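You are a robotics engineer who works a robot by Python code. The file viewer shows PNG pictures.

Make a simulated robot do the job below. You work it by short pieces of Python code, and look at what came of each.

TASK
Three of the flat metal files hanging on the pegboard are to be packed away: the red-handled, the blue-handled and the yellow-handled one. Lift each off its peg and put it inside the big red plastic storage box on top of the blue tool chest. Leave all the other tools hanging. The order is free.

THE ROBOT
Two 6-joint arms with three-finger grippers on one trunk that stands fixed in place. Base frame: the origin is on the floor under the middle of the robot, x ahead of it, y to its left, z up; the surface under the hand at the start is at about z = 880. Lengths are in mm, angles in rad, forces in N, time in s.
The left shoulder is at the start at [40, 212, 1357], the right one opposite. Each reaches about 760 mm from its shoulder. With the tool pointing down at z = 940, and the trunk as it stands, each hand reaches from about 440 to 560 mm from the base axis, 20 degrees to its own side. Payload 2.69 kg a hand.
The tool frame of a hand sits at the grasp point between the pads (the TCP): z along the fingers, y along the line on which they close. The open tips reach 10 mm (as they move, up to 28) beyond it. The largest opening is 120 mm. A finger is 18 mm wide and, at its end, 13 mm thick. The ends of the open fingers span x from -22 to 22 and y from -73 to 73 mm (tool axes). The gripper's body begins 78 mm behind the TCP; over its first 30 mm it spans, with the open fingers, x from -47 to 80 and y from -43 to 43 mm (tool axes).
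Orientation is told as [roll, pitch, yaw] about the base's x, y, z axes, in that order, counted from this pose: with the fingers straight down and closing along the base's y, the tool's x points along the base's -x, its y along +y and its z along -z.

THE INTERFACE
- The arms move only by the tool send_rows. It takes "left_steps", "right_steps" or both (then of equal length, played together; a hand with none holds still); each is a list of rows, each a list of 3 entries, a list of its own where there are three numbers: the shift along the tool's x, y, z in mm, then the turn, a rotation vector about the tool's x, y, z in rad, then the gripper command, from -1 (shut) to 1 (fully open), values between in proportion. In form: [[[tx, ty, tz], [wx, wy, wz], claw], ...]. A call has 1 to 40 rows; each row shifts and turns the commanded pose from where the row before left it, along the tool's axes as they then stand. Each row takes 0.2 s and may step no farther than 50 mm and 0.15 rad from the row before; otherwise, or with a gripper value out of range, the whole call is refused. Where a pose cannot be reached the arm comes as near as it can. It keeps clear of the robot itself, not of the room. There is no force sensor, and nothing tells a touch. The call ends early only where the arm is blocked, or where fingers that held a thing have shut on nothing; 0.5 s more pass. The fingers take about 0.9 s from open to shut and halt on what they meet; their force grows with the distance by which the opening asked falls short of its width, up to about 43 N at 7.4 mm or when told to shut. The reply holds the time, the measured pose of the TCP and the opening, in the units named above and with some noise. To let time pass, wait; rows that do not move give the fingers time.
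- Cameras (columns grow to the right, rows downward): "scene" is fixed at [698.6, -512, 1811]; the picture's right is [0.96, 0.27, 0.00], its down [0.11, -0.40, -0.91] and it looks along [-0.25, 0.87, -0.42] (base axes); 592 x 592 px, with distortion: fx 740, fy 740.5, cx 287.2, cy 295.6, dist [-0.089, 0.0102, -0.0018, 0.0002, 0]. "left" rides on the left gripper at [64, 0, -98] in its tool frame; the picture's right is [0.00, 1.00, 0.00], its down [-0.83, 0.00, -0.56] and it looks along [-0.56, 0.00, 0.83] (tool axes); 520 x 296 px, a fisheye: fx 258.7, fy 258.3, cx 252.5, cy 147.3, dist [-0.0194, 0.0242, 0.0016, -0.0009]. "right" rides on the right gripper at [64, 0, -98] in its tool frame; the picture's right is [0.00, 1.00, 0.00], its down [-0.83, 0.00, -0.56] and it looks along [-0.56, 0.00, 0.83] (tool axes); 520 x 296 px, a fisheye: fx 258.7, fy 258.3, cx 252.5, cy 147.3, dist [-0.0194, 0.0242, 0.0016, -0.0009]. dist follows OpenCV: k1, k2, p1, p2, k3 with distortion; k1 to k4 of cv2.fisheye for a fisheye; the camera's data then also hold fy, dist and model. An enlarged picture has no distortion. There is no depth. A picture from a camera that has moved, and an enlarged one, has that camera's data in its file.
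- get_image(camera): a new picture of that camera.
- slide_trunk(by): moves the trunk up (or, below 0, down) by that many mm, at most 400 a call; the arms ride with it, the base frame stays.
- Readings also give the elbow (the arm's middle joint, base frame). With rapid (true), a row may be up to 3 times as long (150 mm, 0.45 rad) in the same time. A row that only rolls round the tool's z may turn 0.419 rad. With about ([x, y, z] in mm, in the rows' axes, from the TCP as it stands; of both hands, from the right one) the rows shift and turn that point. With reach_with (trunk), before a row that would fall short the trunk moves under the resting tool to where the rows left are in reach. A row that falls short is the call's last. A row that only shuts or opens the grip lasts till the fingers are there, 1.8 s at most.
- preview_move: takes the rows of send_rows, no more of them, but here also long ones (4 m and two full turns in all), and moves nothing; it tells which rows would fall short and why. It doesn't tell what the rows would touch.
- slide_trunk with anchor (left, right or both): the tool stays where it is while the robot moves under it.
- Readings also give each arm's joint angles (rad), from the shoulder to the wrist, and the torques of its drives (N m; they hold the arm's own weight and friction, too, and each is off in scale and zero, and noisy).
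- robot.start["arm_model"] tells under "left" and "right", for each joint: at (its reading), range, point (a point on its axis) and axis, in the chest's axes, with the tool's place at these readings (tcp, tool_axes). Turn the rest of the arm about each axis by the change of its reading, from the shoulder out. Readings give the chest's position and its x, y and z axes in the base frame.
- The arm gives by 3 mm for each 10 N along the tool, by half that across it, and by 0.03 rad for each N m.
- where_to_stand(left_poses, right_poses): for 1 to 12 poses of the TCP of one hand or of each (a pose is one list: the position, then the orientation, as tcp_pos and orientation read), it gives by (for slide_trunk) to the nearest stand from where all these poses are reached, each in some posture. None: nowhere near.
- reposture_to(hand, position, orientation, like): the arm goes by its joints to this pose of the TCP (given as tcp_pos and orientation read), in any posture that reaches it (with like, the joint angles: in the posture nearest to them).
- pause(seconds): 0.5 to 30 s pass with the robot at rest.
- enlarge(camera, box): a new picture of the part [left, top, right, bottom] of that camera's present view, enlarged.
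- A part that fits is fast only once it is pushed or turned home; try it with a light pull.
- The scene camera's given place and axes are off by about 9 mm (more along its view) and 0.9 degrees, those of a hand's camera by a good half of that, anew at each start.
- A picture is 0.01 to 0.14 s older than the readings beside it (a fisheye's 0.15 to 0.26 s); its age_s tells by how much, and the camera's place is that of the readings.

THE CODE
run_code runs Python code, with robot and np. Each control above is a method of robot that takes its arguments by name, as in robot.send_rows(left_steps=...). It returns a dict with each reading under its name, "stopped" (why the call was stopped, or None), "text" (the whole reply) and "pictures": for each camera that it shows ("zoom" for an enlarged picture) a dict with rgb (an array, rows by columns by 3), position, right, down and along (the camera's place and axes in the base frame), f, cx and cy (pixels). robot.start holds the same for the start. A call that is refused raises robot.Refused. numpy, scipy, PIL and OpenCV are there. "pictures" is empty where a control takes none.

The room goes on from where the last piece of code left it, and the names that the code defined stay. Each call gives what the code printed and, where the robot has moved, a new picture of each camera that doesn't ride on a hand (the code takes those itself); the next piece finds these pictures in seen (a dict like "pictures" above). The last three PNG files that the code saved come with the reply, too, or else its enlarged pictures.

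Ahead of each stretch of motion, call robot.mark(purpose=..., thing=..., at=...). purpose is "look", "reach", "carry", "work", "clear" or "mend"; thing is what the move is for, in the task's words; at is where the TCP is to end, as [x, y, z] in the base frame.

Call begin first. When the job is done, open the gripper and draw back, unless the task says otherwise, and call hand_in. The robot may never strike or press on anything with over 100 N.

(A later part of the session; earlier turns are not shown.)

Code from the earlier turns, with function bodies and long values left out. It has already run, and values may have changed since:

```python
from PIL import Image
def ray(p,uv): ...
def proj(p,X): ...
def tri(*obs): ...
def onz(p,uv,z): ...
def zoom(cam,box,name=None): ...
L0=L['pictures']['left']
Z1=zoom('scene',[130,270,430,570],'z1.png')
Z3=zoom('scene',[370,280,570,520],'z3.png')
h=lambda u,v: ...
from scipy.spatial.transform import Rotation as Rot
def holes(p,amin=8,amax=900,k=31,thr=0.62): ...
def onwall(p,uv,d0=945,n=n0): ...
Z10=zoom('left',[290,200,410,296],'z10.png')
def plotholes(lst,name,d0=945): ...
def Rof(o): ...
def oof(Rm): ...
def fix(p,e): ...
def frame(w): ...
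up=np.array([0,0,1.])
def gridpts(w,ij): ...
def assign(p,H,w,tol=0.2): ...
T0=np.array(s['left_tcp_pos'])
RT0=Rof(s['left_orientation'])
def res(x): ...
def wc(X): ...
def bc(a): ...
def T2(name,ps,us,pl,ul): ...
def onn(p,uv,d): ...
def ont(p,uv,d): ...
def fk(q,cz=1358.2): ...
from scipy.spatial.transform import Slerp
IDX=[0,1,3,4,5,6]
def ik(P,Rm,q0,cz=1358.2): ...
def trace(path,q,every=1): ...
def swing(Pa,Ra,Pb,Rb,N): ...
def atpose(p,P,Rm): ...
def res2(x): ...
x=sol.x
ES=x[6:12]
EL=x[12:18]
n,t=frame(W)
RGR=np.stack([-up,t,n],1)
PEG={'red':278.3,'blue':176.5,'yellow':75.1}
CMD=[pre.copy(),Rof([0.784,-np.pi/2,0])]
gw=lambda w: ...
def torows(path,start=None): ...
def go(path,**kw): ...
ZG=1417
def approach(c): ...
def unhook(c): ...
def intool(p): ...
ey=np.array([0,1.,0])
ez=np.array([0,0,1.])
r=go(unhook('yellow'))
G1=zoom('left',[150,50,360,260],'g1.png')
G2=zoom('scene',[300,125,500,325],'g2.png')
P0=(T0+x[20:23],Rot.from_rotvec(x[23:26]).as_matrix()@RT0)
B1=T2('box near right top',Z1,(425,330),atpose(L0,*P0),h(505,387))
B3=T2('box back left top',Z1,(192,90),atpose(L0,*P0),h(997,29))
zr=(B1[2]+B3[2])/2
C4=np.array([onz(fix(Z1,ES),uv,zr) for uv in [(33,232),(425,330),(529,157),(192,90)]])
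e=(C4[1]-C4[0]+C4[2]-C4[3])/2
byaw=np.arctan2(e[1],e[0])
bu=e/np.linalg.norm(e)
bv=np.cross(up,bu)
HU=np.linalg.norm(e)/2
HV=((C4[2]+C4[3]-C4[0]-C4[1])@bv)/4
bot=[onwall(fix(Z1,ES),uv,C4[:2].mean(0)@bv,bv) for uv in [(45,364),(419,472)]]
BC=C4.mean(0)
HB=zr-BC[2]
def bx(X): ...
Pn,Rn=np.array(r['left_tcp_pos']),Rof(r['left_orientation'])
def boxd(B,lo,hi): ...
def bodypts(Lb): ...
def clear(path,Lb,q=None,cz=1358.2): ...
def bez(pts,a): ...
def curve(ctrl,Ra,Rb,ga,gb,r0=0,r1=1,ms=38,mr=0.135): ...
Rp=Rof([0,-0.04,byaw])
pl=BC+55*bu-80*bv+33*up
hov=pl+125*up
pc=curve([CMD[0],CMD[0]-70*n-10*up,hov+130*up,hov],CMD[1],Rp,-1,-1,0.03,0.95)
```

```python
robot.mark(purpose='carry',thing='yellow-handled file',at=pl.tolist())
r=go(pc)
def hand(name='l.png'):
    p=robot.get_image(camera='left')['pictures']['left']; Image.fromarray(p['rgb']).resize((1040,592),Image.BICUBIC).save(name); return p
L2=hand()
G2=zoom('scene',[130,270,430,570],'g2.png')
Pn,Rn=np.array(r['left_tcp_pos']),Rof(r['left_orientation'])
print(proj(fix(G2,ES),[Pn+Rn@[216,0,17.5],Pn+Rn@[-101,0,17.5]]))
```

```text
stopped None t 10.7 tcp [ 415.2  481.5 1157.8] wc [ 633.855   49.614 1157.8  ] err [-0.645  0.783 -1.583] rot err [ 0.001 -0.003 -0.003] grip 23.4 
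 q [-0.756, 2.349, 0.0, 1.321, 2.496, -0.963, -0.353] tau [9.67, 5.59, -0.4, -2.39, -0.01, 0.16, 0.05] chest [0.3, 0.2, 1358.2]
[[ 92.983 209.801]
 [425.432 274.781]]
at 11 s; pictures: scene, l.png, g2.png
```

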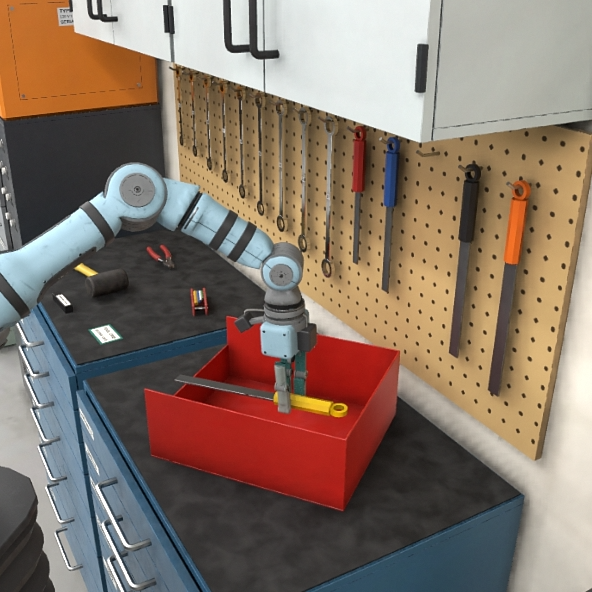

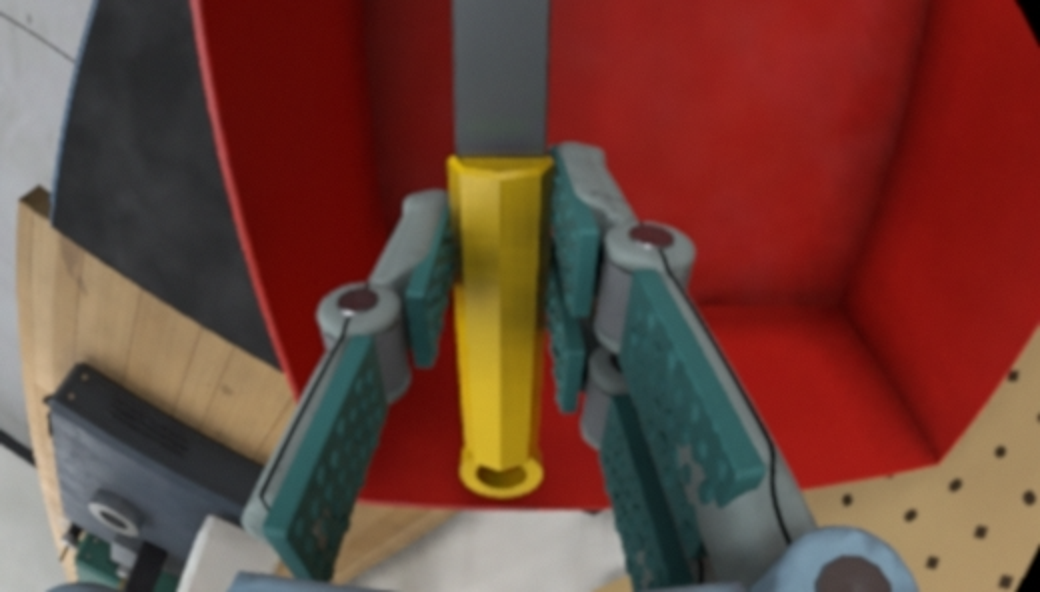

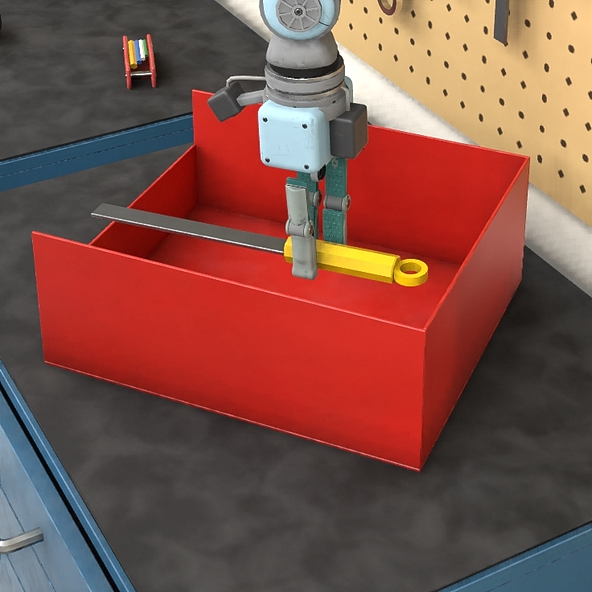

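```python
Lq=atpose(L2,Pn,Rn)
X=T2('back right top',Z1,(529,157),Lq,h(940,462)); print(bx(X))
fl_=bx(onwall(fix(Lq,EL),h(848,308),BC@bv+HV-2.5,bv)); print('floor corner',fl_)
print('near rim',bx(onz(fix(Lq,EL),h(240,230),zr)),'back rim',bx(onz(fix(Lq,EL),h(500,509),zr)))
if np.linalg.norm(bx(X)-[HU,HV,HB])<7:
    pl=BC+55*bu-82*bv+35.5*up
    r=go([(pl+dz*up,Rp,-1) for dz in (102,68,38,16,5,0)])
    L3=hand()
```

```text
back right top [ 570.121  696.295 1140.869] [ 895.099   93.078 1140.869] [1.0, 1.0]
[178.692 153.602 139.486]
floor corner [166.55  146.128  20.186]
near rim [  48.461 -148.136  141.153] back rim [176.654 -80.9   141.153]
stopped None t 12.3 tcp [ 415.5  479.5 1036.4] wc [ 632.66    47.983 1036.4  ] err [-0.254  0.37  -0.483] rot err [ 0.001 -0.003 -0.005] grip 23.4 
 q [-1.131, 2.393, 0.0, 1.255, 2.705, -0.665, -0.487] tau [10.75, 3.02, -0.35, -2.42, 0.08, 0.11, -0.01] chest [0.5, 0.1, 1358.2]
at 12 s; pictures: scene, l.png
```

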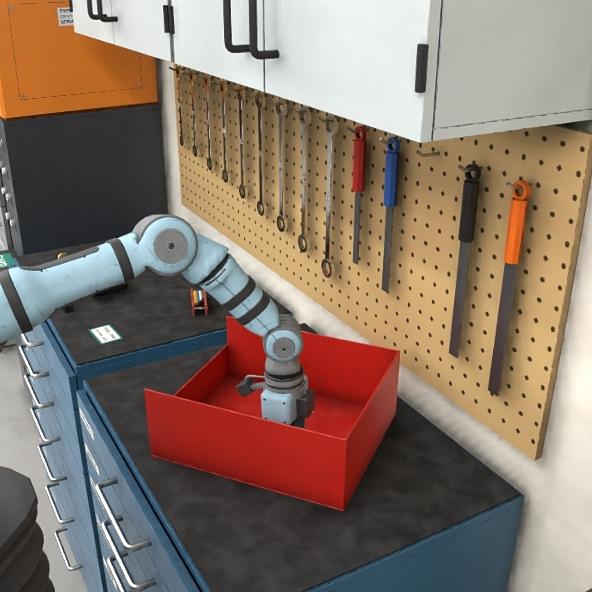

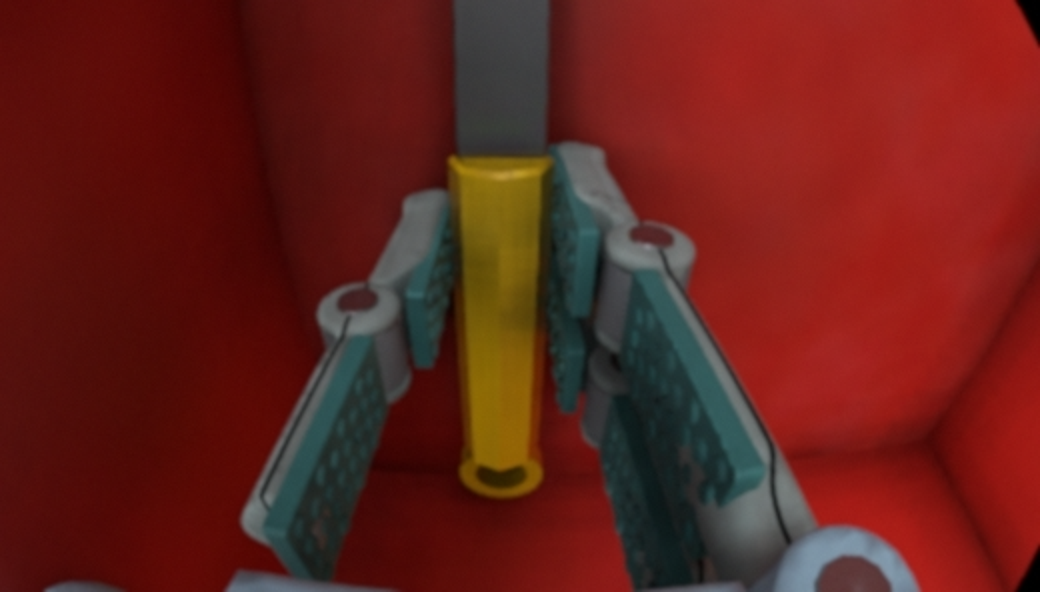

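```python
P3,R3=np.array(r['left_tcp_pos']),Rof(r['left_orientation'])
X,e_=tri((fix(Lq,EL),h(848,308)),(fix(atpose(L3,P3,R3),EL),h(932,443))); print(bx(X),e_)
print('near floor edge',bx(onwall(fix(atpose(L3,P3,R3),EL),h(262,170),BC@bv-HV+2.5,bv)), bx(onwall(fix(Lq,EL),h(372,170),BC@bv-HV+2.5,bv)))
PEG['blue']=177.8; PEG['red']=279.6
def toblue():
    g=gw(46); p=[(pl+dz*up,Rp,g) for dz in (12,45,85)]
    e=bc([862,PEG['blue'],ZG])
    p+=curve([pl+100*up,pl+230*up,e-70*n-25*t,e],Rp,RGR,g,gw(52),0.08,0.97,ms=44,mr=0.145)
    p+=[(bc([nn,PEG['blue'],ZG]),RGR,gw(52)) for nn in (880,894,901)]
    return p
pb=toblue(); clear(pb,0); print(robot.preview_move(left_steps=torows(pb))['text'])
zz=zoom('left',[150,0,350,200],'g1.png')
```

```text
[181.571 161.838   2.869] [2.1, 2.1]
near floor edge [  37.713 -146.128    7.563] [  85.89  -146.128   13.877]
0 [ 55. -82.  47.] near/far/back/front [ 18. 182.  53. 142.] zmin 19 nmax 695 step 12 0.0 [-1.1   2.39  1.26  2.68 -0.69 -0.48] 0.0
1 [ 55. -82.  80.] near/far/back/front [ 18. 182.  60. 156.] zmin 52 nmax 695 step 33 0.0 [-0.98  2.37  1.3   2.59 -0.77 -0.42] 0.0
2 [ 55. -82. 120.] near/far/back/front [ 18. 182.  86. 180.] zmin 92 nmax 695 step 40 0.0 [-0.86  2.35  1.32  2.53 -0.87 -0.37] 0.0
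3 [ 55. -80. 157.] near/far/back/front [ 29. 184.  98. 207.] zmin 128 nmax 697 step 37 0.0 [-0.76  2.35  1.31  2.51 -0.97 -0.36] 0.0
4 [ 56. -68. 199.] near/far/back/front [ 49. 179.  99. 229.] zmin 167 nmax 700 step 44 0.099 [-0.6   2.31  1.36  2.39 -0.99 -0.27] 0.0
5 [ 57. -52. 233.] near/far/back/front [ 82. 172. 110. 244.] zmin 198 nmax 705 step 38 0.144 [-0.44  2.24  1.42  2.23 -0.97 -0.13] 0.0
6 [ 59. -34. 261.] near/far/back/front [113. 168. 127. 254.] zmin 222 nmax 722 step 33 0.144 [-0.3   2.17  1.47  2.06 -0.96 -0.  ] 0.0
7 [ 61. -15. 285.] near/far/back/front [144. 168. 145. 260.] zmin 244 nmax 738 step 30 0.144 [-0.18  2.1   1.51  1.89 -0.94  0.12] 0.0
8 [ 63.   4. 306.] near/far/back/front [174. 171. 162. 266.] zmin 265 nmax 755 step 29 0.144 [-0.07  2.02  1.54  1.71 -0.93  0.24] 0.0
9 [ 65.  24. 326.] near/far/back/front [204. 177. 173. 270.] zmin 285 nmax 771 step 28 0.144 [ 0.03  1.95  1.57  1.52 -0.93  0.36] 0.0
10 [ 67.  44. 344.] near/far/back/front [214. 186. 185. 273.] zmin 304 nmax 787 step 27 0.144 [ 0.11  1.87  1.58  1.34 -0.92  0.46] 0.0
11 [ 70.  65. 361.] near/far/back/front [223. 197. 198. 277.] zmin 322 nmax 803 step 27 0.144 [ 0.18  1.8   1.58  1.15 -0.9   0.56] 0.0
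12 [ 73.  87. 377.] near/far/back/front [233. 211. 212. 281.] zmin 324 nmax 819 step 27 0.144 [ 0.19  1.75  1.57  0.98 -0.84  0.68] 0.0
13 [ 76. 110. 391.] near/far/back/front [240. 209. 226. 283.] zmin 323 nmax 836 step 27 0.144 [ 0.13  1.76  1.52  0.79 -0.73  0.89] 0.0
14 [ 81. 134. 404.] near/far/back/front [250. 198. 239. 285.] zmin 323 nmax 854 step 28 0.144 [-0.04  1.84  1.45  0.54 -0.61  1.27] 0.0
15 [ 86. 161. 413.] near/far/back/front [264. 186. 225. 289.] zmin 322 nmax 875 step 29 0.144 [-0.27  1.94  1.32  0.21 -0.54  1.83] 0.0
16 [ 91. 179. 416.] near/far/back/front [276. 181. 218. 292.] zmin 321 nmax 890 step 18 0.049 [-0.42  2.01  1.2   0.08 -0.5   2.1 ] 0.0
17 [102. 193. 416.] near/far/back/front [287. 180. 212. 299.] zmin 321 nmax 908 step 18 0.0 [-0.58  2.09  1.05  0.02 -0.42  2.31] 0.0
18 [111. 204. 416.] near/far/back/front [295. 179. 208. 304.] zmin 321 nmax 922 step 14 0.0 [-0.71  2.14  0.91 -0.03 -0.34  2.48] 0.0
19 [115. 210. 416.] near/far/back/front [300. 179. 206. 307.] zmin 321 nmax 929 step 7 0.0 [-0.78  2.16  0.83 -0.07 -0.3   2.57] 0.0
every row is in reach
at 12 s; pictures: scene, g1.png
```

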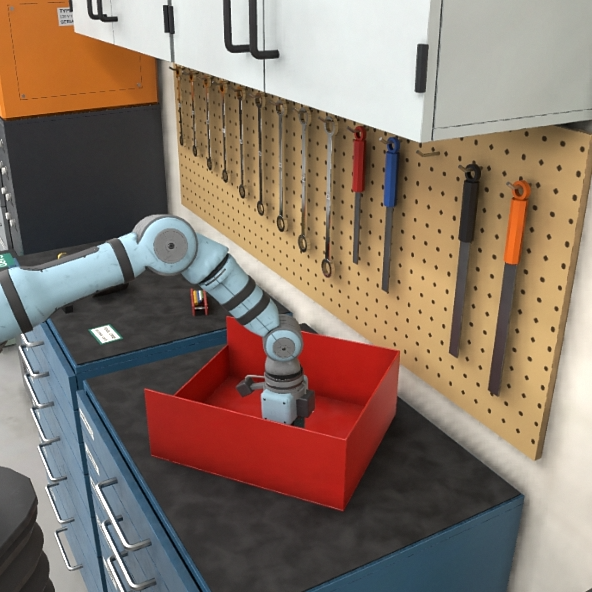

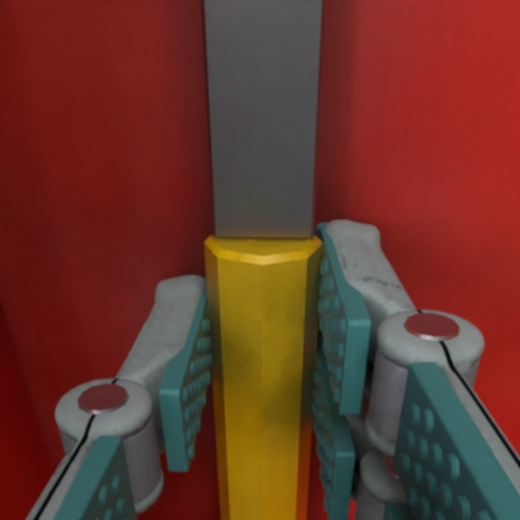

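```python
robot.mark(purpose='clear',thing='yellow-handled file',at=(pl+85*up).tolist())
r=go([(pl-1*up,Rp,-1),(pl-1*up,Rp,gw(46))]+pb[:3])
L4=hand('l.png')
im=L4['rgb'].astype(int); m=(im[...,0]>120)&(im[...,1]>90)&(im[...,2]<50); print('yellow px',m.sum(), 'before',((L3['rgb'][...,0]>120)&(L3['rgb'][...,1]>90)&(L3['rgb'][...,2]<50)).sum())
if r['stopped'] is None and 300<m.sum()<4500:
    e=bc([862,PEG['blue'],ZG])
    p=curve([pl+85*up,pl+230*up,e-55*n-30*t,e],Rp,RGR,gw(46),gw(46),0.1,0.97,ms=44,mr=0.145)+[(bc([nn,PEG['blue'],ZG]),RGR,gw(46)) for nn in (880,894,901)]
    robot.mark(purpose='reach',thing='blue-handled file',at=p[-1][0].tolist())
    r=go(p)
    G1=zoom('left',[170,90,340,260],'g1.png')
    G2=zoom('scene',[335,125,435,225],'g2.png')
```

```text
stopped None t 14.1 tcp [ 413.6  479.1 1120.9] wc [ 631.029   49.036 1120.9  ] err [-1.885  1.424 -0.983] rot err [-0.    -0.004 -0.004] grip 45.8 
 q [-0.843, 2.346, 0.0, 1.34, 2.508, -0.86, -0.353] tau [8.97, 5.4, -0.36, -2.42, 0.05, 0.04, 0.0] chest [0.7, -0.1, 1358.1]
yellow px 1183 before 3325
stopped None t 18.2 tcp [ 512.5  760.1 1416.5] wc [ 899.101  178.957 1416.5  ] err [-1.899  1.157 -0.5  ] rot err [ 0.001  0.002 -0.004] grip 45.8 
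 q [-0.749, 2.154, 0.0, 0.859, -0.049, -0.309, 2.534] tau [8.17, 8.48, -0.3, -3.16, -0.15, -1.47, -0.02] chest [0.3, 0.1, 1358.2]
at 18 s; pictures: scene, l.png, g1.png, g2.png
```

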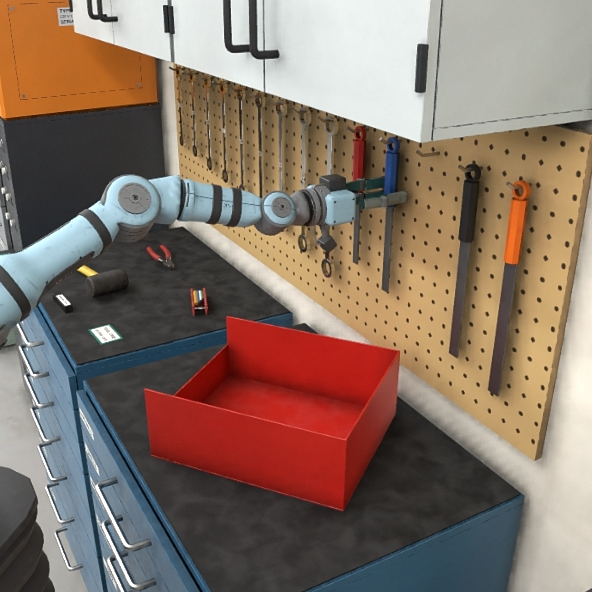

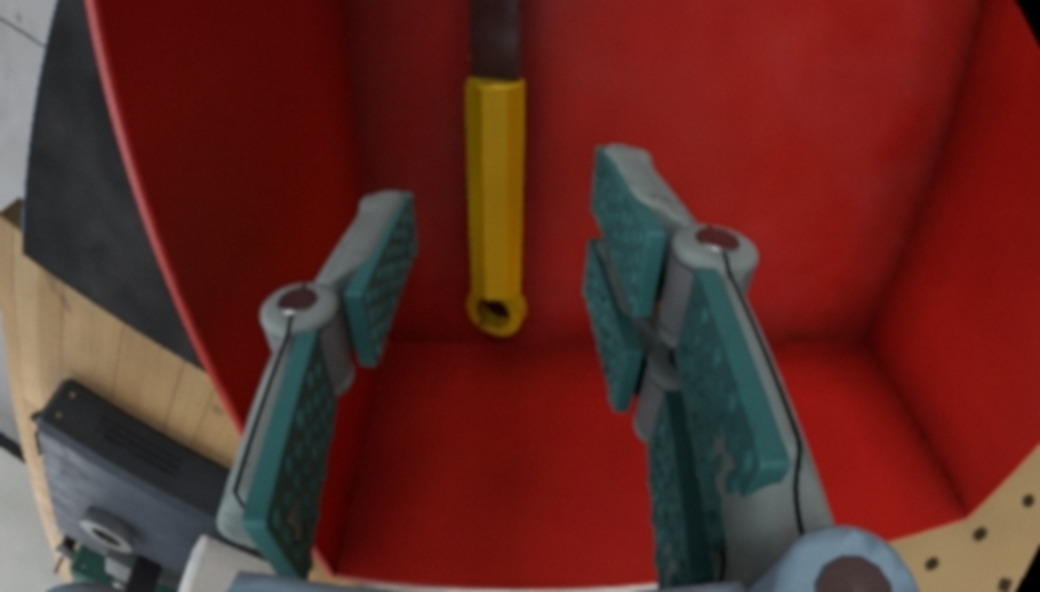

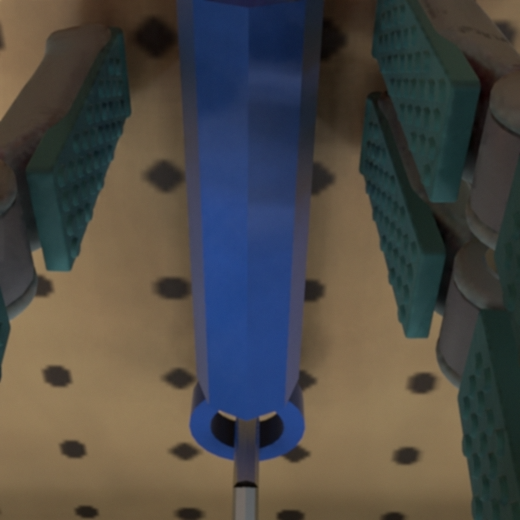

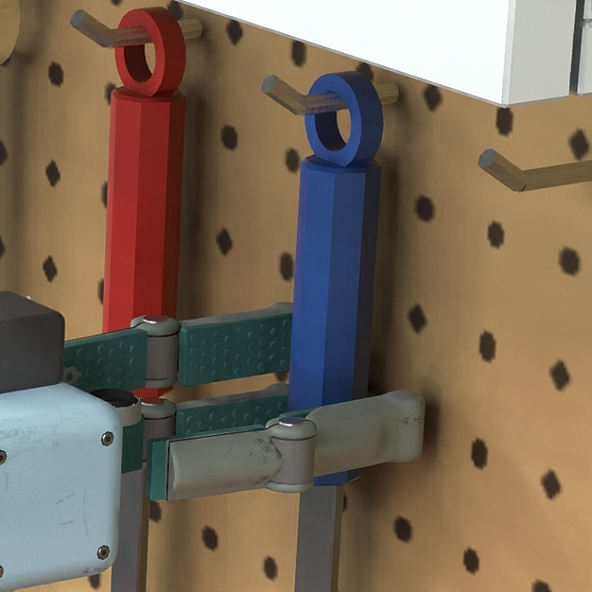

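```python
CMD[0]=CMD[0]-1.5*n+1.0*t-0.5*up; PEG['blue']+=1.0; PEG['red']+=1.0
Pg=bc([901,PEG['blue'],ZG])
r=go([(Pg,RGR,gw(36)),(Pg,RGR,-1)])
G1=zoom('left',[170,90,340,260],'g1.png')
G2=zoom('scene',[335,125,435,225],'g2.png')
```

```text
stopped None t 18.8 tcp [ 513.7  761.1 1417.4] wc [ 900.657  178.823 1417.4  ] err [-0.343  0.023  0.4  ] rot err [ 0.005 -0.001  0.004] grip 23.6 
 q [-0.775, 2.162, 0.0, 0.829, -0.077, -0.297, 2.576] tau [8.27, 7.96, -0.31, -3.61, -0.06, -1.42, 0.0] chest [0.2, -0.4, 1358.2]
at 19 s; pictures: scene, g1.png, g2.png
```

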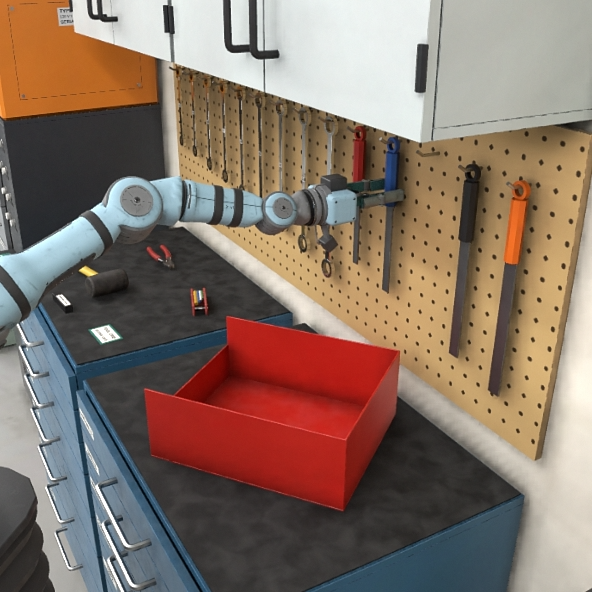

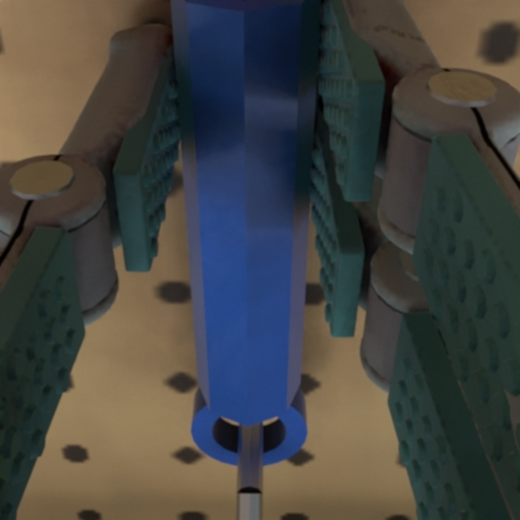

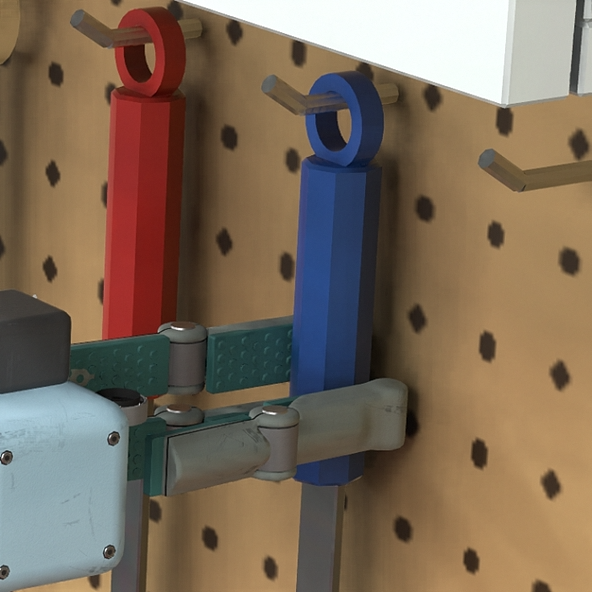

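```python
Rp=Rof([0.13,-0.04,byaw]); pl=BC+36*bu-27*bv+36.5*up; hov=pl+110*up
robot.mark(purpose='carry',thing='blue-handled file',at=pl.tolist())
r=go(unhook('blue'))
G1=zoom('left',[150,50,360,260],'g1.png')
G2=zoom('scene',[280,115,480,315],'g2.png')
pc=curve([CMD[0],CMD[0]-55*n-35*t-10*up,hov+140*up,hov],CMD[1],Rp,-1,-1,0.03,0.95)+[(pl+dz*up,Rp,-1) for dz in (78,46,20,6,0)]
clear(pc,195); print(robot.preview_move(left_steps=torows(pc))['text'])
```

```text
stopped None t 21.0 tcp [ 482.   727.9 1433.4] wc [ 854.771  177.564 1433.4  ] err [ 1.771 -1.236  0.4  ] rot err [0.004 0.002 0.005] grip 23.6 
 q [-0.325, 1.997, 0.0, 1.246, 0.175, -0.51, 1.939] tau [6.97, 11.19, -0.22, -2.32, -0.6, -0.79, 0.04] chest [0.5, 0.3, 1358.2]
0 [ 83. 158. 428.] near/far/back/front [271.  92. 121. 295.] zmin 232 nmax 869 step 16 0.043 [-0.22  1.94  1.34  0.27 -0.56  1.74] 0.0
1 [ 80. 136. 417.] near/far/back/front [259.  82. 132. 267.] zmin 221 nmax 854 step 25 0.129 [-0.05  1.87  1.44  0.54 -0.61  1.31] 0.0
2 [ 76. 117. 405.] near/far/back/front [250.  78. 149. 242.] zmin 211 nmax 845 step 23 0.129 [ 0.07  1.82  1.5   0.76 -0.7   0.98] 0.0
3 [ 72. 100. 391.] near/far/back/front [232.  82. 169. 217.] zmin 203 nmax 838 step 22 0.129 [ 0.13  1.81  1.54  0.93 -0.79  0.76] 0.0
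4 [ 68.  83. 377.] near/far/back/front [210.  92. 187. 194.] zmin 197 nmax 831 step 22 0.129 [ 0.15  1.82  1.55  1.09 -0.85  0.61] 0.0
5 [ 64.  68. 361.] near/far/back/front [190. 104. 198. 174.] zmin 192 nmax 824 step 22 0.129 [ 0.12  1.87  1.55  1.24 -0.9   0.5 ] 0.0
6 [ 60.  53. 344.] near/far/back/front [172. 116. 188. 155.] zmin 188 nmax 815 step 23 0.129 [ 0.07  1.92  1.54  1.39 -0.93  0.39] 0.0
7 [ 56.  39. 326.] near/far/back/front [157. 128. 178. 140.] zmin 185 nmax 806 step 23 0.129 [-0.    1.97  1.52  1.53 -0.95  0.29] 0.0
8 [ 52.  26. 307.] near/far/back/front [144. 138. 167. 127.] zmin 183 nmax 796 step 24 0.129 [-0.08  2.03  1.5   1.67 -0.97  0.19] 0.0
9 [ 48.  13. 285.] near/far/back/front [133. 147. 150. 114.] zmin 180 nmax 785 step 25 0.129 [-0.18  2.08  1.46  1.81 -0.98  0.08] 0.0
10 [ 45.   1. 261.] near/far/back/front [124. 142. 135. 103.] zmin 177 nmax 773 step 27 0.129 [-0.29  2.13  1.43  1.94 -1.   -0.02] 0.0
11 [ 41. -11. 234.] near/far/back/front [116. 135. 102.  92.] zmin 170 nmax 761 step 30 0.129 [-0.42  2.18  1.38  2.07 -1.01 -0.13] 0.0
12 [ 38. -21. 201.] near/far/back/front [ 96. 132.  63.  77.] zmin 158 nmax 748 step 35 0.127 [-0.57  2.23  1.33  2.19 -1.   -0.24] 0.0
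13 [ 36. -26. 165.] near/far/back/front [ 82. 133.  40.  56.] zmin 131 nmax 740 step 36 0.091 [-0.72  2.27  1.27  2.3  -0.98 -0.33] 0.0
14 [ 36. -27. 146.] near/far/back/front [ 74. 133.  39.  40.] zmin 113 nmax 739 step 18 0.0 [-0.76  2.27  1.28  2.3  -0.93 -0.32] 0.0
15 [ 36. -27. 114.] near/far/back/front [ 70. 130.  39.  19.] zmin 81 nmax 739 step 32 0.0 [-0.86  2.27  1.28  2.33 -0.84 -0.33] 0.0
16 [ 36. -27.  82.] near/far/back/front [ 65. 130.  39.  18.] zmin 49 nmax 739 step 32 0.0 [-0.97  2.28  1.25  2.38 -0.75 -0.35] 0.0
17 [ 36. -27.  56.] near/far/back/front [ 62. 130.  39.  18.] zmin 23 nmax 739 step 26 0.0 [-1.06  2.3   1.22  2.45 -0.69 -0.39] 0.0
18 [ 36. -27.  42.] near/far/back/front [ 60. 130.  39.  18.] zmin 9 nmax 739 step 14 0.0 [-1.12  2.32  1.2   2.5  -0.65 -0.41] 0.0
19 [ 36. -27.  36.] near/far/back/front [ 60. 130.  39.  18.] zmin 3 nmax 739 step 6 0.0 [-1.14  2.32  1.19  2.52 -0.64 -0.43] 0.0
every row is in reach
at 21 s; pictures: scene, g1.png, g2.png
```

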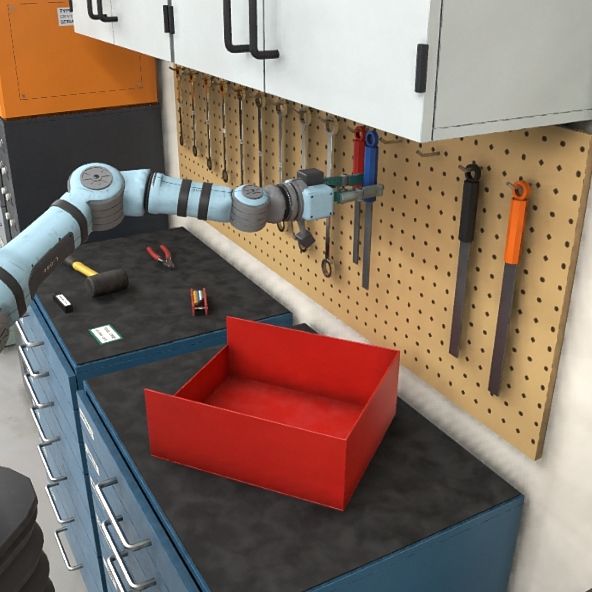

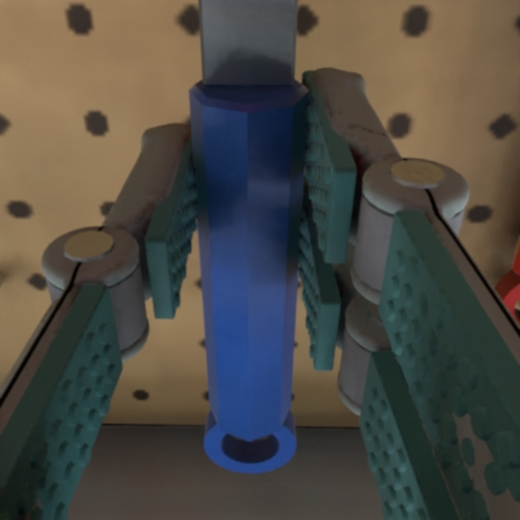

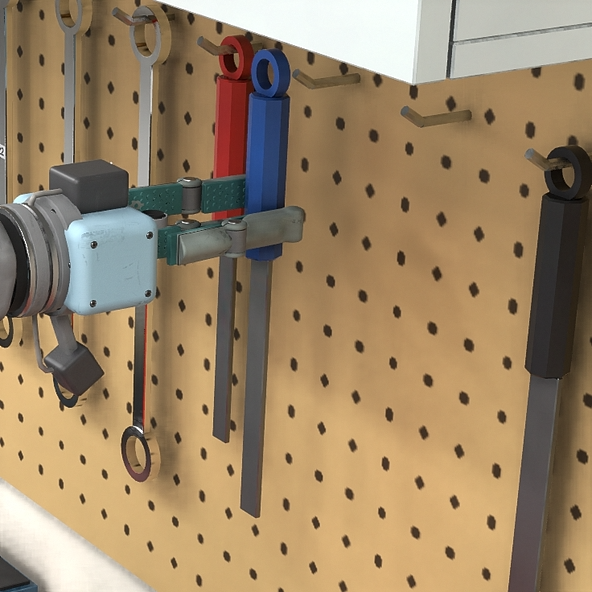

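```python
pl=pl+0.7*up; pc[-1]=(pl,Rp,-1)
robot.mark(purpose='carry',thing='blue-handled file',at=pl.tolist())
r=go(pc)
L5=hand()
G2=zoom('scene',[130,270,430,570],'g2.png')
```

```text
stopped None t 25.4 tcp [ 405.7  536.8 1038.4] wc [ 666.042   95.574 1038.4  ] err [ 1.092 -0.615 -0.183] rot err [-0.004 -0.001  0.003] grip 23.6 
 q [-1.133, 2.321, 0.0, 1.196, 2.51, -0.644, -0.424] tau [10.21, 3.29, -0.38, -2.35, -0.11, 0.33, 0.06] chest [0.5, 0.1, 1358.2]
at 25 s; pictures: scene, l.png, g2.png
```

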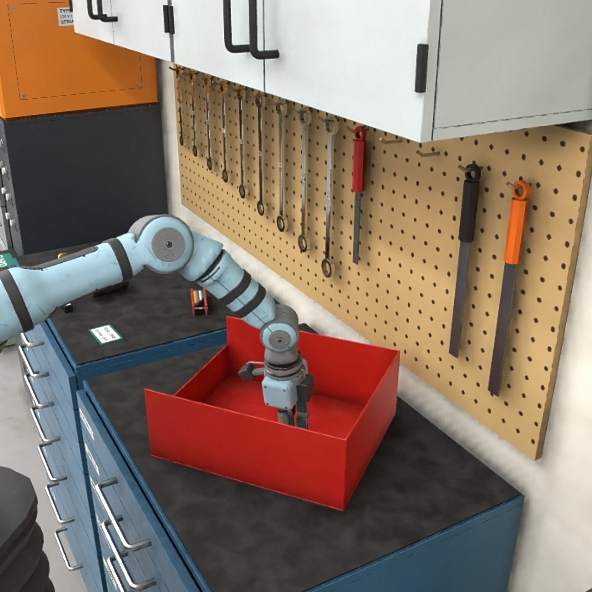

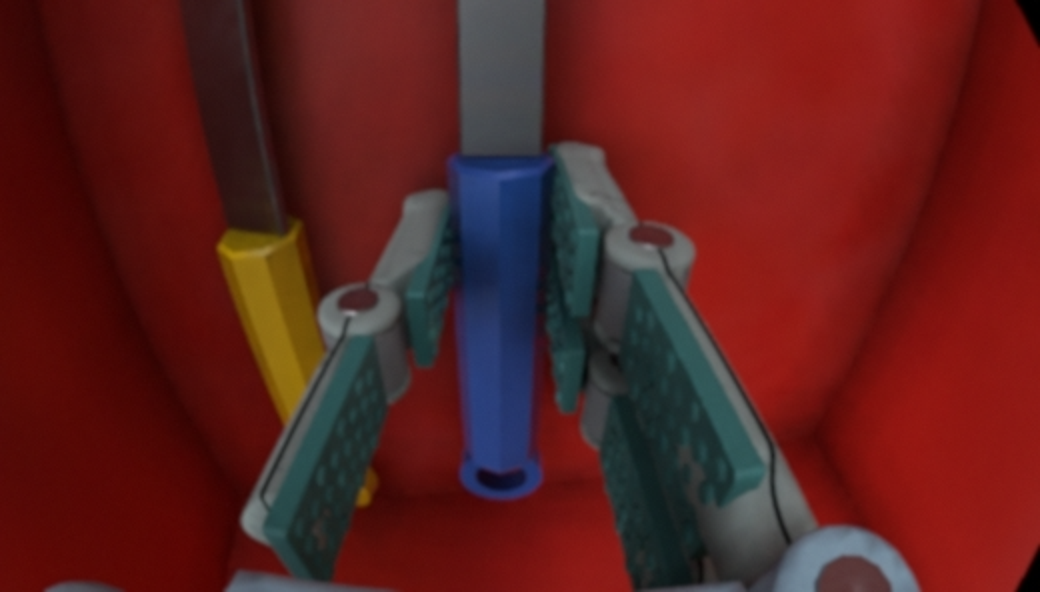

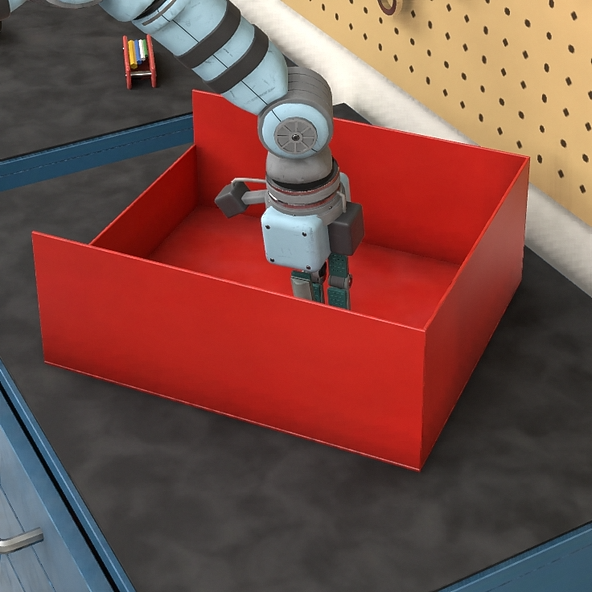

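```python
YW=0.12; RR=Rot.from_rotvec(up*YW).as_matrix()@RGR; NG=899.0; TR=PEG['red']-19*np.tan(YW)
g=gw(44)
rise=[(pl+dz*up,Rp,g) for dz in (12,45,85)]
gp=bc([NG,TR,ZG]); e=gp-36*RR[:,2]
pr=curve([pl+85*up,pl+200*up,e-35*n-60*t-5*up,e],Rp,RR,g,g,0.1,0.97,ms=44,mr=0.145)+[(gp-d*RR[:,2],RR,g) for d in (20,7,0)]
def unhookR(): return [(bc([NG-dn,TR,ZG+dz]),RR,-1) for dn,dz in [(0,3),(2,6),(9,6.3),(16,7.8),(22,9.7),(28,11.5),(35,13.5),(44,15.5)]]
Rp2=Rof([0.26,-0.04,byaw]); pl2=BC+15*bu+26*bv+39*up; hov2=pl2+110*up
o=unhookR()[-1][0]
pc2=curve([o,o-30*n-60*t-8*up,hov2+140*up,hov2],RR,Rp2,-1,-1,0.04,0.95)+[(pl2+dz*up,Rp2,-1) for dz in (78,46,20,6,0)]
clear(rise+pr+unhookR()+pc2,175)
print(len(rise+pr),robot.preview_move(left_steps=torows((rise+pr+unhookR()[1::2]+pc2[:-5]+pc2[-1:])[1:]))['text'])
```

```text
0 [ 36. -27.  49.] near/far/back/front [ 60. 130.  39.  38.] zmin 16 nmax 739 step 12 0.0 [-1.09  2.31  1.21  2.47 -0.67 -0.4 ] 0.0
1 [ 36. -27.  82.] near/far/back/front [ 65. 130.  39.  38.] zmin 49 nmax 739 step 33 0.0 [-0.97  2.28  1.25  2.38 -0.75 -0.35] 0.0
2 [ 36. -27. 122.] near/far/back/front [ 70. 131.  39.  40.] zmin 89 nmax 739 step 40 0.0 [-0.84  2.27  1.28  2.32 -0.86 -0.32] 0.0
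3 [ 36. -25. 144.] near/far/back/front [ 75. 131.  39.  51.] zmin 111 nmax 741 step 22 0.0 [-0.78  2.27  1.27  2.31 -0.92 -0.33] 0.0
4 [ 36. -11. 185.] near/far/back/front [103. 118.  52.  75.] zmin 147 nmax 755 step 44 0.088 [-0.62  2.22  1.29  2.21 -0.98 -0.27] 0.0
5 [ 37.   7. 219.] near/far/back/front [129. 112.  90.  89.] zmin 159 nmax 773 step 38 0.145 [-0.45  2.14  1.34  2.04 -0.98 -0.14] 0.0
6 [ 37.  27. 247.] near/far/back/front [146. 114. 128. 101.] zmin 167 nmax 790 step 34 0.145 [-0.3   2.07  1.38  1.87 -0.98 -0.03] 0.0
7 [ 36.  46. 271.] near/far/back/front [162. 114. 146. 112.] zmin 172 nmax 805 step 31 0.145 [-0.17  1.99  1.41  1.7  -0.98  0.08] 0.0
8 [ 36.  66. 294.] near/far/back/front [181. 100. 165. 125.] zmin 176 nmax 819 step 30 0.145 [-0.03  1.9   1.43  1.53 -0.99  0.17] 0.0
9 [ 36.  86. 315.] near/far/back/front [202.  86. 180. 137.] zmin 181 nmax 831 step 29 0.145 [ 0.1   1.81  1.45  1.35 -1.01  0.25] 0.0
10 [ 35. 107. 334.] near/far/back/front [226.  72. 192. 152.] zmin 187 nmax 841 step 28 0.145 [ 0.25  1.7   1.45  1.15 -1.04  0.3 ] 0.0
11 [ 34. 128. 353.] near/far/back/front [248.  64. 206. 168.] zmin 194 nmax 850 step 28 0.145 [ 0.41  1.57  1.43  0.96 -1.06  0.31] 2.1
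12 [ 32. 150. 370.] near/far/back/front [257.  64. 203. 186.] zmin 202 nmax 857 step 28 0.145 [ 0.39  1.57  1.39  0.86 -0.94  0.42] 4.4
13 [ 30. 173. 386.] near/far/back/front [269.  72. 190. 207.] zmin 212 nmax 863 step 28 0.145 [ 0.36  1.57  1.34  0.74 -0.82  0.56] 3.8
14 [ 26. 196. 400.] near/far/back/front [285.  93. 183. 231.] zmin 224 nmax 870 step 28 0.145 [ 0.37  1.53  1.28  0.57 -0.71  0.71] 0.0
15 [ 21. 222. 412.] near/far/back/front [304. 123. 188. 259.] zmin 236 nmax 886 step 29 0.145 [ 0.6   1.36  1.17  0.38 -0.66  0.64] 0.0
16 [ 16. 239. 416.] near/far/back/front [318. 140. 198. 260.] zmin 241 nmax 895 step 18 0.051 [ 0.7   1.31  1.07  0.34 -0.59  0.56] 0.0
17 [ 24. 252. 416.] near/far/back/front [329. 150. 200. 263.] zmin 241 nmax 911 step 16 0.0 [ 0.92  1.2   0.91  0.35 -0.55  0.3 ] 0.0
18 [ 31. 264. 416.] near/far/back/front [339. 158. 202. 267.] zmin 241 nmax 924 step 13 0.0 [ 1.1   1.13  0.75  0.37 -0.49  0.1 ] 0.0
19 [ 34. 270. 416.] near/far/back/front [344. 163. 204. 269.] zmin 241 nmax 931 step 7 0.0 [ 1.21  1.1   0.64  0.38 -0.45 -0.02] 0.0
20 [ 34. 270. 419.] near/far/back/front [345. 165. 205. 271.] zmin 244 nmax 931 step 3 0.0 [ 1.23  1.1   0.64  0.38 -0.45 -0.03] 0.0
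21 [ 33. 268. 422.] near/far/back/front [346. 166. 207. 273.] zmin 247 nmax 929 step 4 0.0 [ 1.21  1.1   0.67  0.37 -0.47 -0.01] 0.0
22 [ 29. 262. 422.] near/far/back/front [341. 162. 206. 271.] zmin 247 nmax 922 step 7 0.0 [ 1.11  1.14  0.77  0.37 -0.51  0.1 ] 0.0
23 [ 24. 257. 423.] near/far/back/front [337. 158. 206. 271.] zmin 248 nmax 915 step 7 0.0 [ 1.02  1.17  0.85  0.37 -0.55  0.19] 0.0
24 [ 21. 252. 425.] near/far/back/front [334. 156. 207. 271.] zmin 250 nmax 909 step 6 0.0 [ 0.96  1.2   0.91  0.37 -0.57  0.27] 0.0
25 [ 17. 247. 427.] near/far/back/front [331. 154. 208. 271.] zmin 252 nmax 903 step 6 0.0 [ 0.89  1.24  0.97  0.37 -0.59  0.34] 0.0
26 [ 13. 242. 429.] near/far/back/front [328. 152. 209. 271.] zmin 254 nmax 896 step 7 0.0 [ 0.81  1.29  1.03  0.37 -0.61  0.44] 0.0
27 [  7. 235. 431.] near/far/back/front [324. 149. 211. 271.] zmin 256 nmax 887 step 9 0.0 [ 0.68  1.36  1.11  0.38 -0.62  0.58] 0.0
28 [ 13. 220. 427.] near/far/back/front [311. 135. 201. 264.] zmin 252 nmax 879 step 16 0.035 [ 0.57  1.42  1.2   0.39 -0.67  0.69] 0.0
29 [ 18. 198. 417.] near/far/back/front [295. 110. 197. 239.] zmin 241 nmax 865 step 25 0.13 [ 0.36  1.57  1.29  0.56 -0.71  0.75] 1.3
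30 [ 21. 179. 405.] near/far/back/front [282.  91. 202. 217.] zmin 230 nmax 859 step 23 0.13 [ 0.4   1.57  1.34  0.7  -0.83  0.57] 4.5
31 [ 22. 161. 391.] near/far/back/front [272.  80. 214. 197.] zmin 221 nmax 855 step 22 0.13 [ 0.44  1.57  1.37  0.8  -0.94  0.43] 5.0
32 [ 23. 144. 377.] near/far/back/front [265.  76. 226. 180.] zmin 214 nmax 850 step 22 0.13 [ 0.46  1.57  1.41  0.88 -1.05  0.32] 3.4
33 [ 23. 128. 361.] near/far/back/front [258.  78. 220. 165.] zmin 208 nmax 845 step 22 0.13 [ 0.47  1.57  1.44  0.95 -1.15  0.23] 0.2
34 [ 22. 112. 345.] near/far/back/front [239.  80. 209. 152.] zmin 202 nmax 838 step 23 0.13 [ 0.25  1.74  1.44  1.17 -1.07  0.25] 0.0
35 [ 22.  97. 327.] near/far/back/front [222.  86. 199. 139.] zmin 198 nmax 831 step 23 0.13 [ 0.12  1.83  1.43  1.32 -1.06  0.19] 0.0
36 [ 21.  83. 308.] near/far/back/front [208.  92. 183. 127.] zmin 194 nmax 822 step 24 0.13 [ 0.01  1.9   1.41  1.46 -1.05  0.12] 0.0
37 [ 20.  69. 287.] near/far/back/front [195.  98. 167. 117.] zmin 189 nmax 813 step 25 0.13 [-0.11  1.97  1.39  1.6  -1.05  0.05] 0.0
38 [ 19.  56. 263.] near/far/back/front [184. 103. 148. 107.] zmin 184 nmax 802 step 27 0.13 [-0.23  2.03  1.36  1.73 -1.04 -0.04] 0.0
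39 [ 17.  44. 236.] near/far/back/front [168.  97. 113.  96.] zmin 176 nmax 790 step 30 0.13 [-0.37  2.09  1.33  1.86 -1.03 -0.13] 0.0
40 [ 16.  33. 203.] near/far/back/front [145.  83.  79.  80.] zmin 162 nmax 778 step 35 0.128 [-0.53  2.14  1.28  1.99 -1.01 -0.23] 0.0
41 [ 15.  27. 167.] near/far/back/front [127.  77.  61.  58.] zmin 130 nmax 770 step 36 0.092 [-0.69  2.19  1.23  2.1  -0.97 -0.31] 0.0
42 [ 15.  26. 149.] near/far/back/front [122.  78.  60.  41.] zmin 112 nmax 770 step 18 0.0 [-0.74  2.18  1.24  2.1  -0.92 -0.29] 0.0
43 [ 15.  26. 117.] near/far/back/front [114.  78.  60.  18.] zmin 80 nmax 770 step 32 0.0 [-0.84  2.19  1.23  2.12 -0.83 -0.28] 0.0
44 [15. 26. 85.] near/far/back/front [106.  78.  60.  17.] zmin 48 nmax 770 step 32 0.0 [-0.96  2.21  1.21  2.18 -0.73 -0.29] 0.0
45 [15. 26. 59.] near/far/back/front [100.  78.  60.  17.] zmin 22 nmax 770 step 26 0.0 [-1.06  2.23  1.18  2.25 -0.66 -0.32] 0.0
46 [15. 26. 45.] near/far/back/front [96. 78. 60. 17.] zmin 8 nmax 770 step 14 0.0 [-1.12  2.24  1.15  2.3  -0.62 -0.34] 0.0
47 [15. 26. 39.] near/far/back/front [94. 78. 60. 17.] zmin 2 nmax 770 step 6 0.0 [-1.15  2.25  1.14  2.33 -0.6  -0.35] 0.0
20 left hand would fall short: row 12, 13, 14, 15, 16, 26, 27, 28, 29, 30, 31, 32, 33, 34, 35 (row 12: the arm can't take that pose from this posture; short by 29.0 mm and 0.14 rad; another posture of the arm reaches the last pose; with reach_with the robot looks for a place from which the rows are in reach)
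at 25 s; pictures: scene
```

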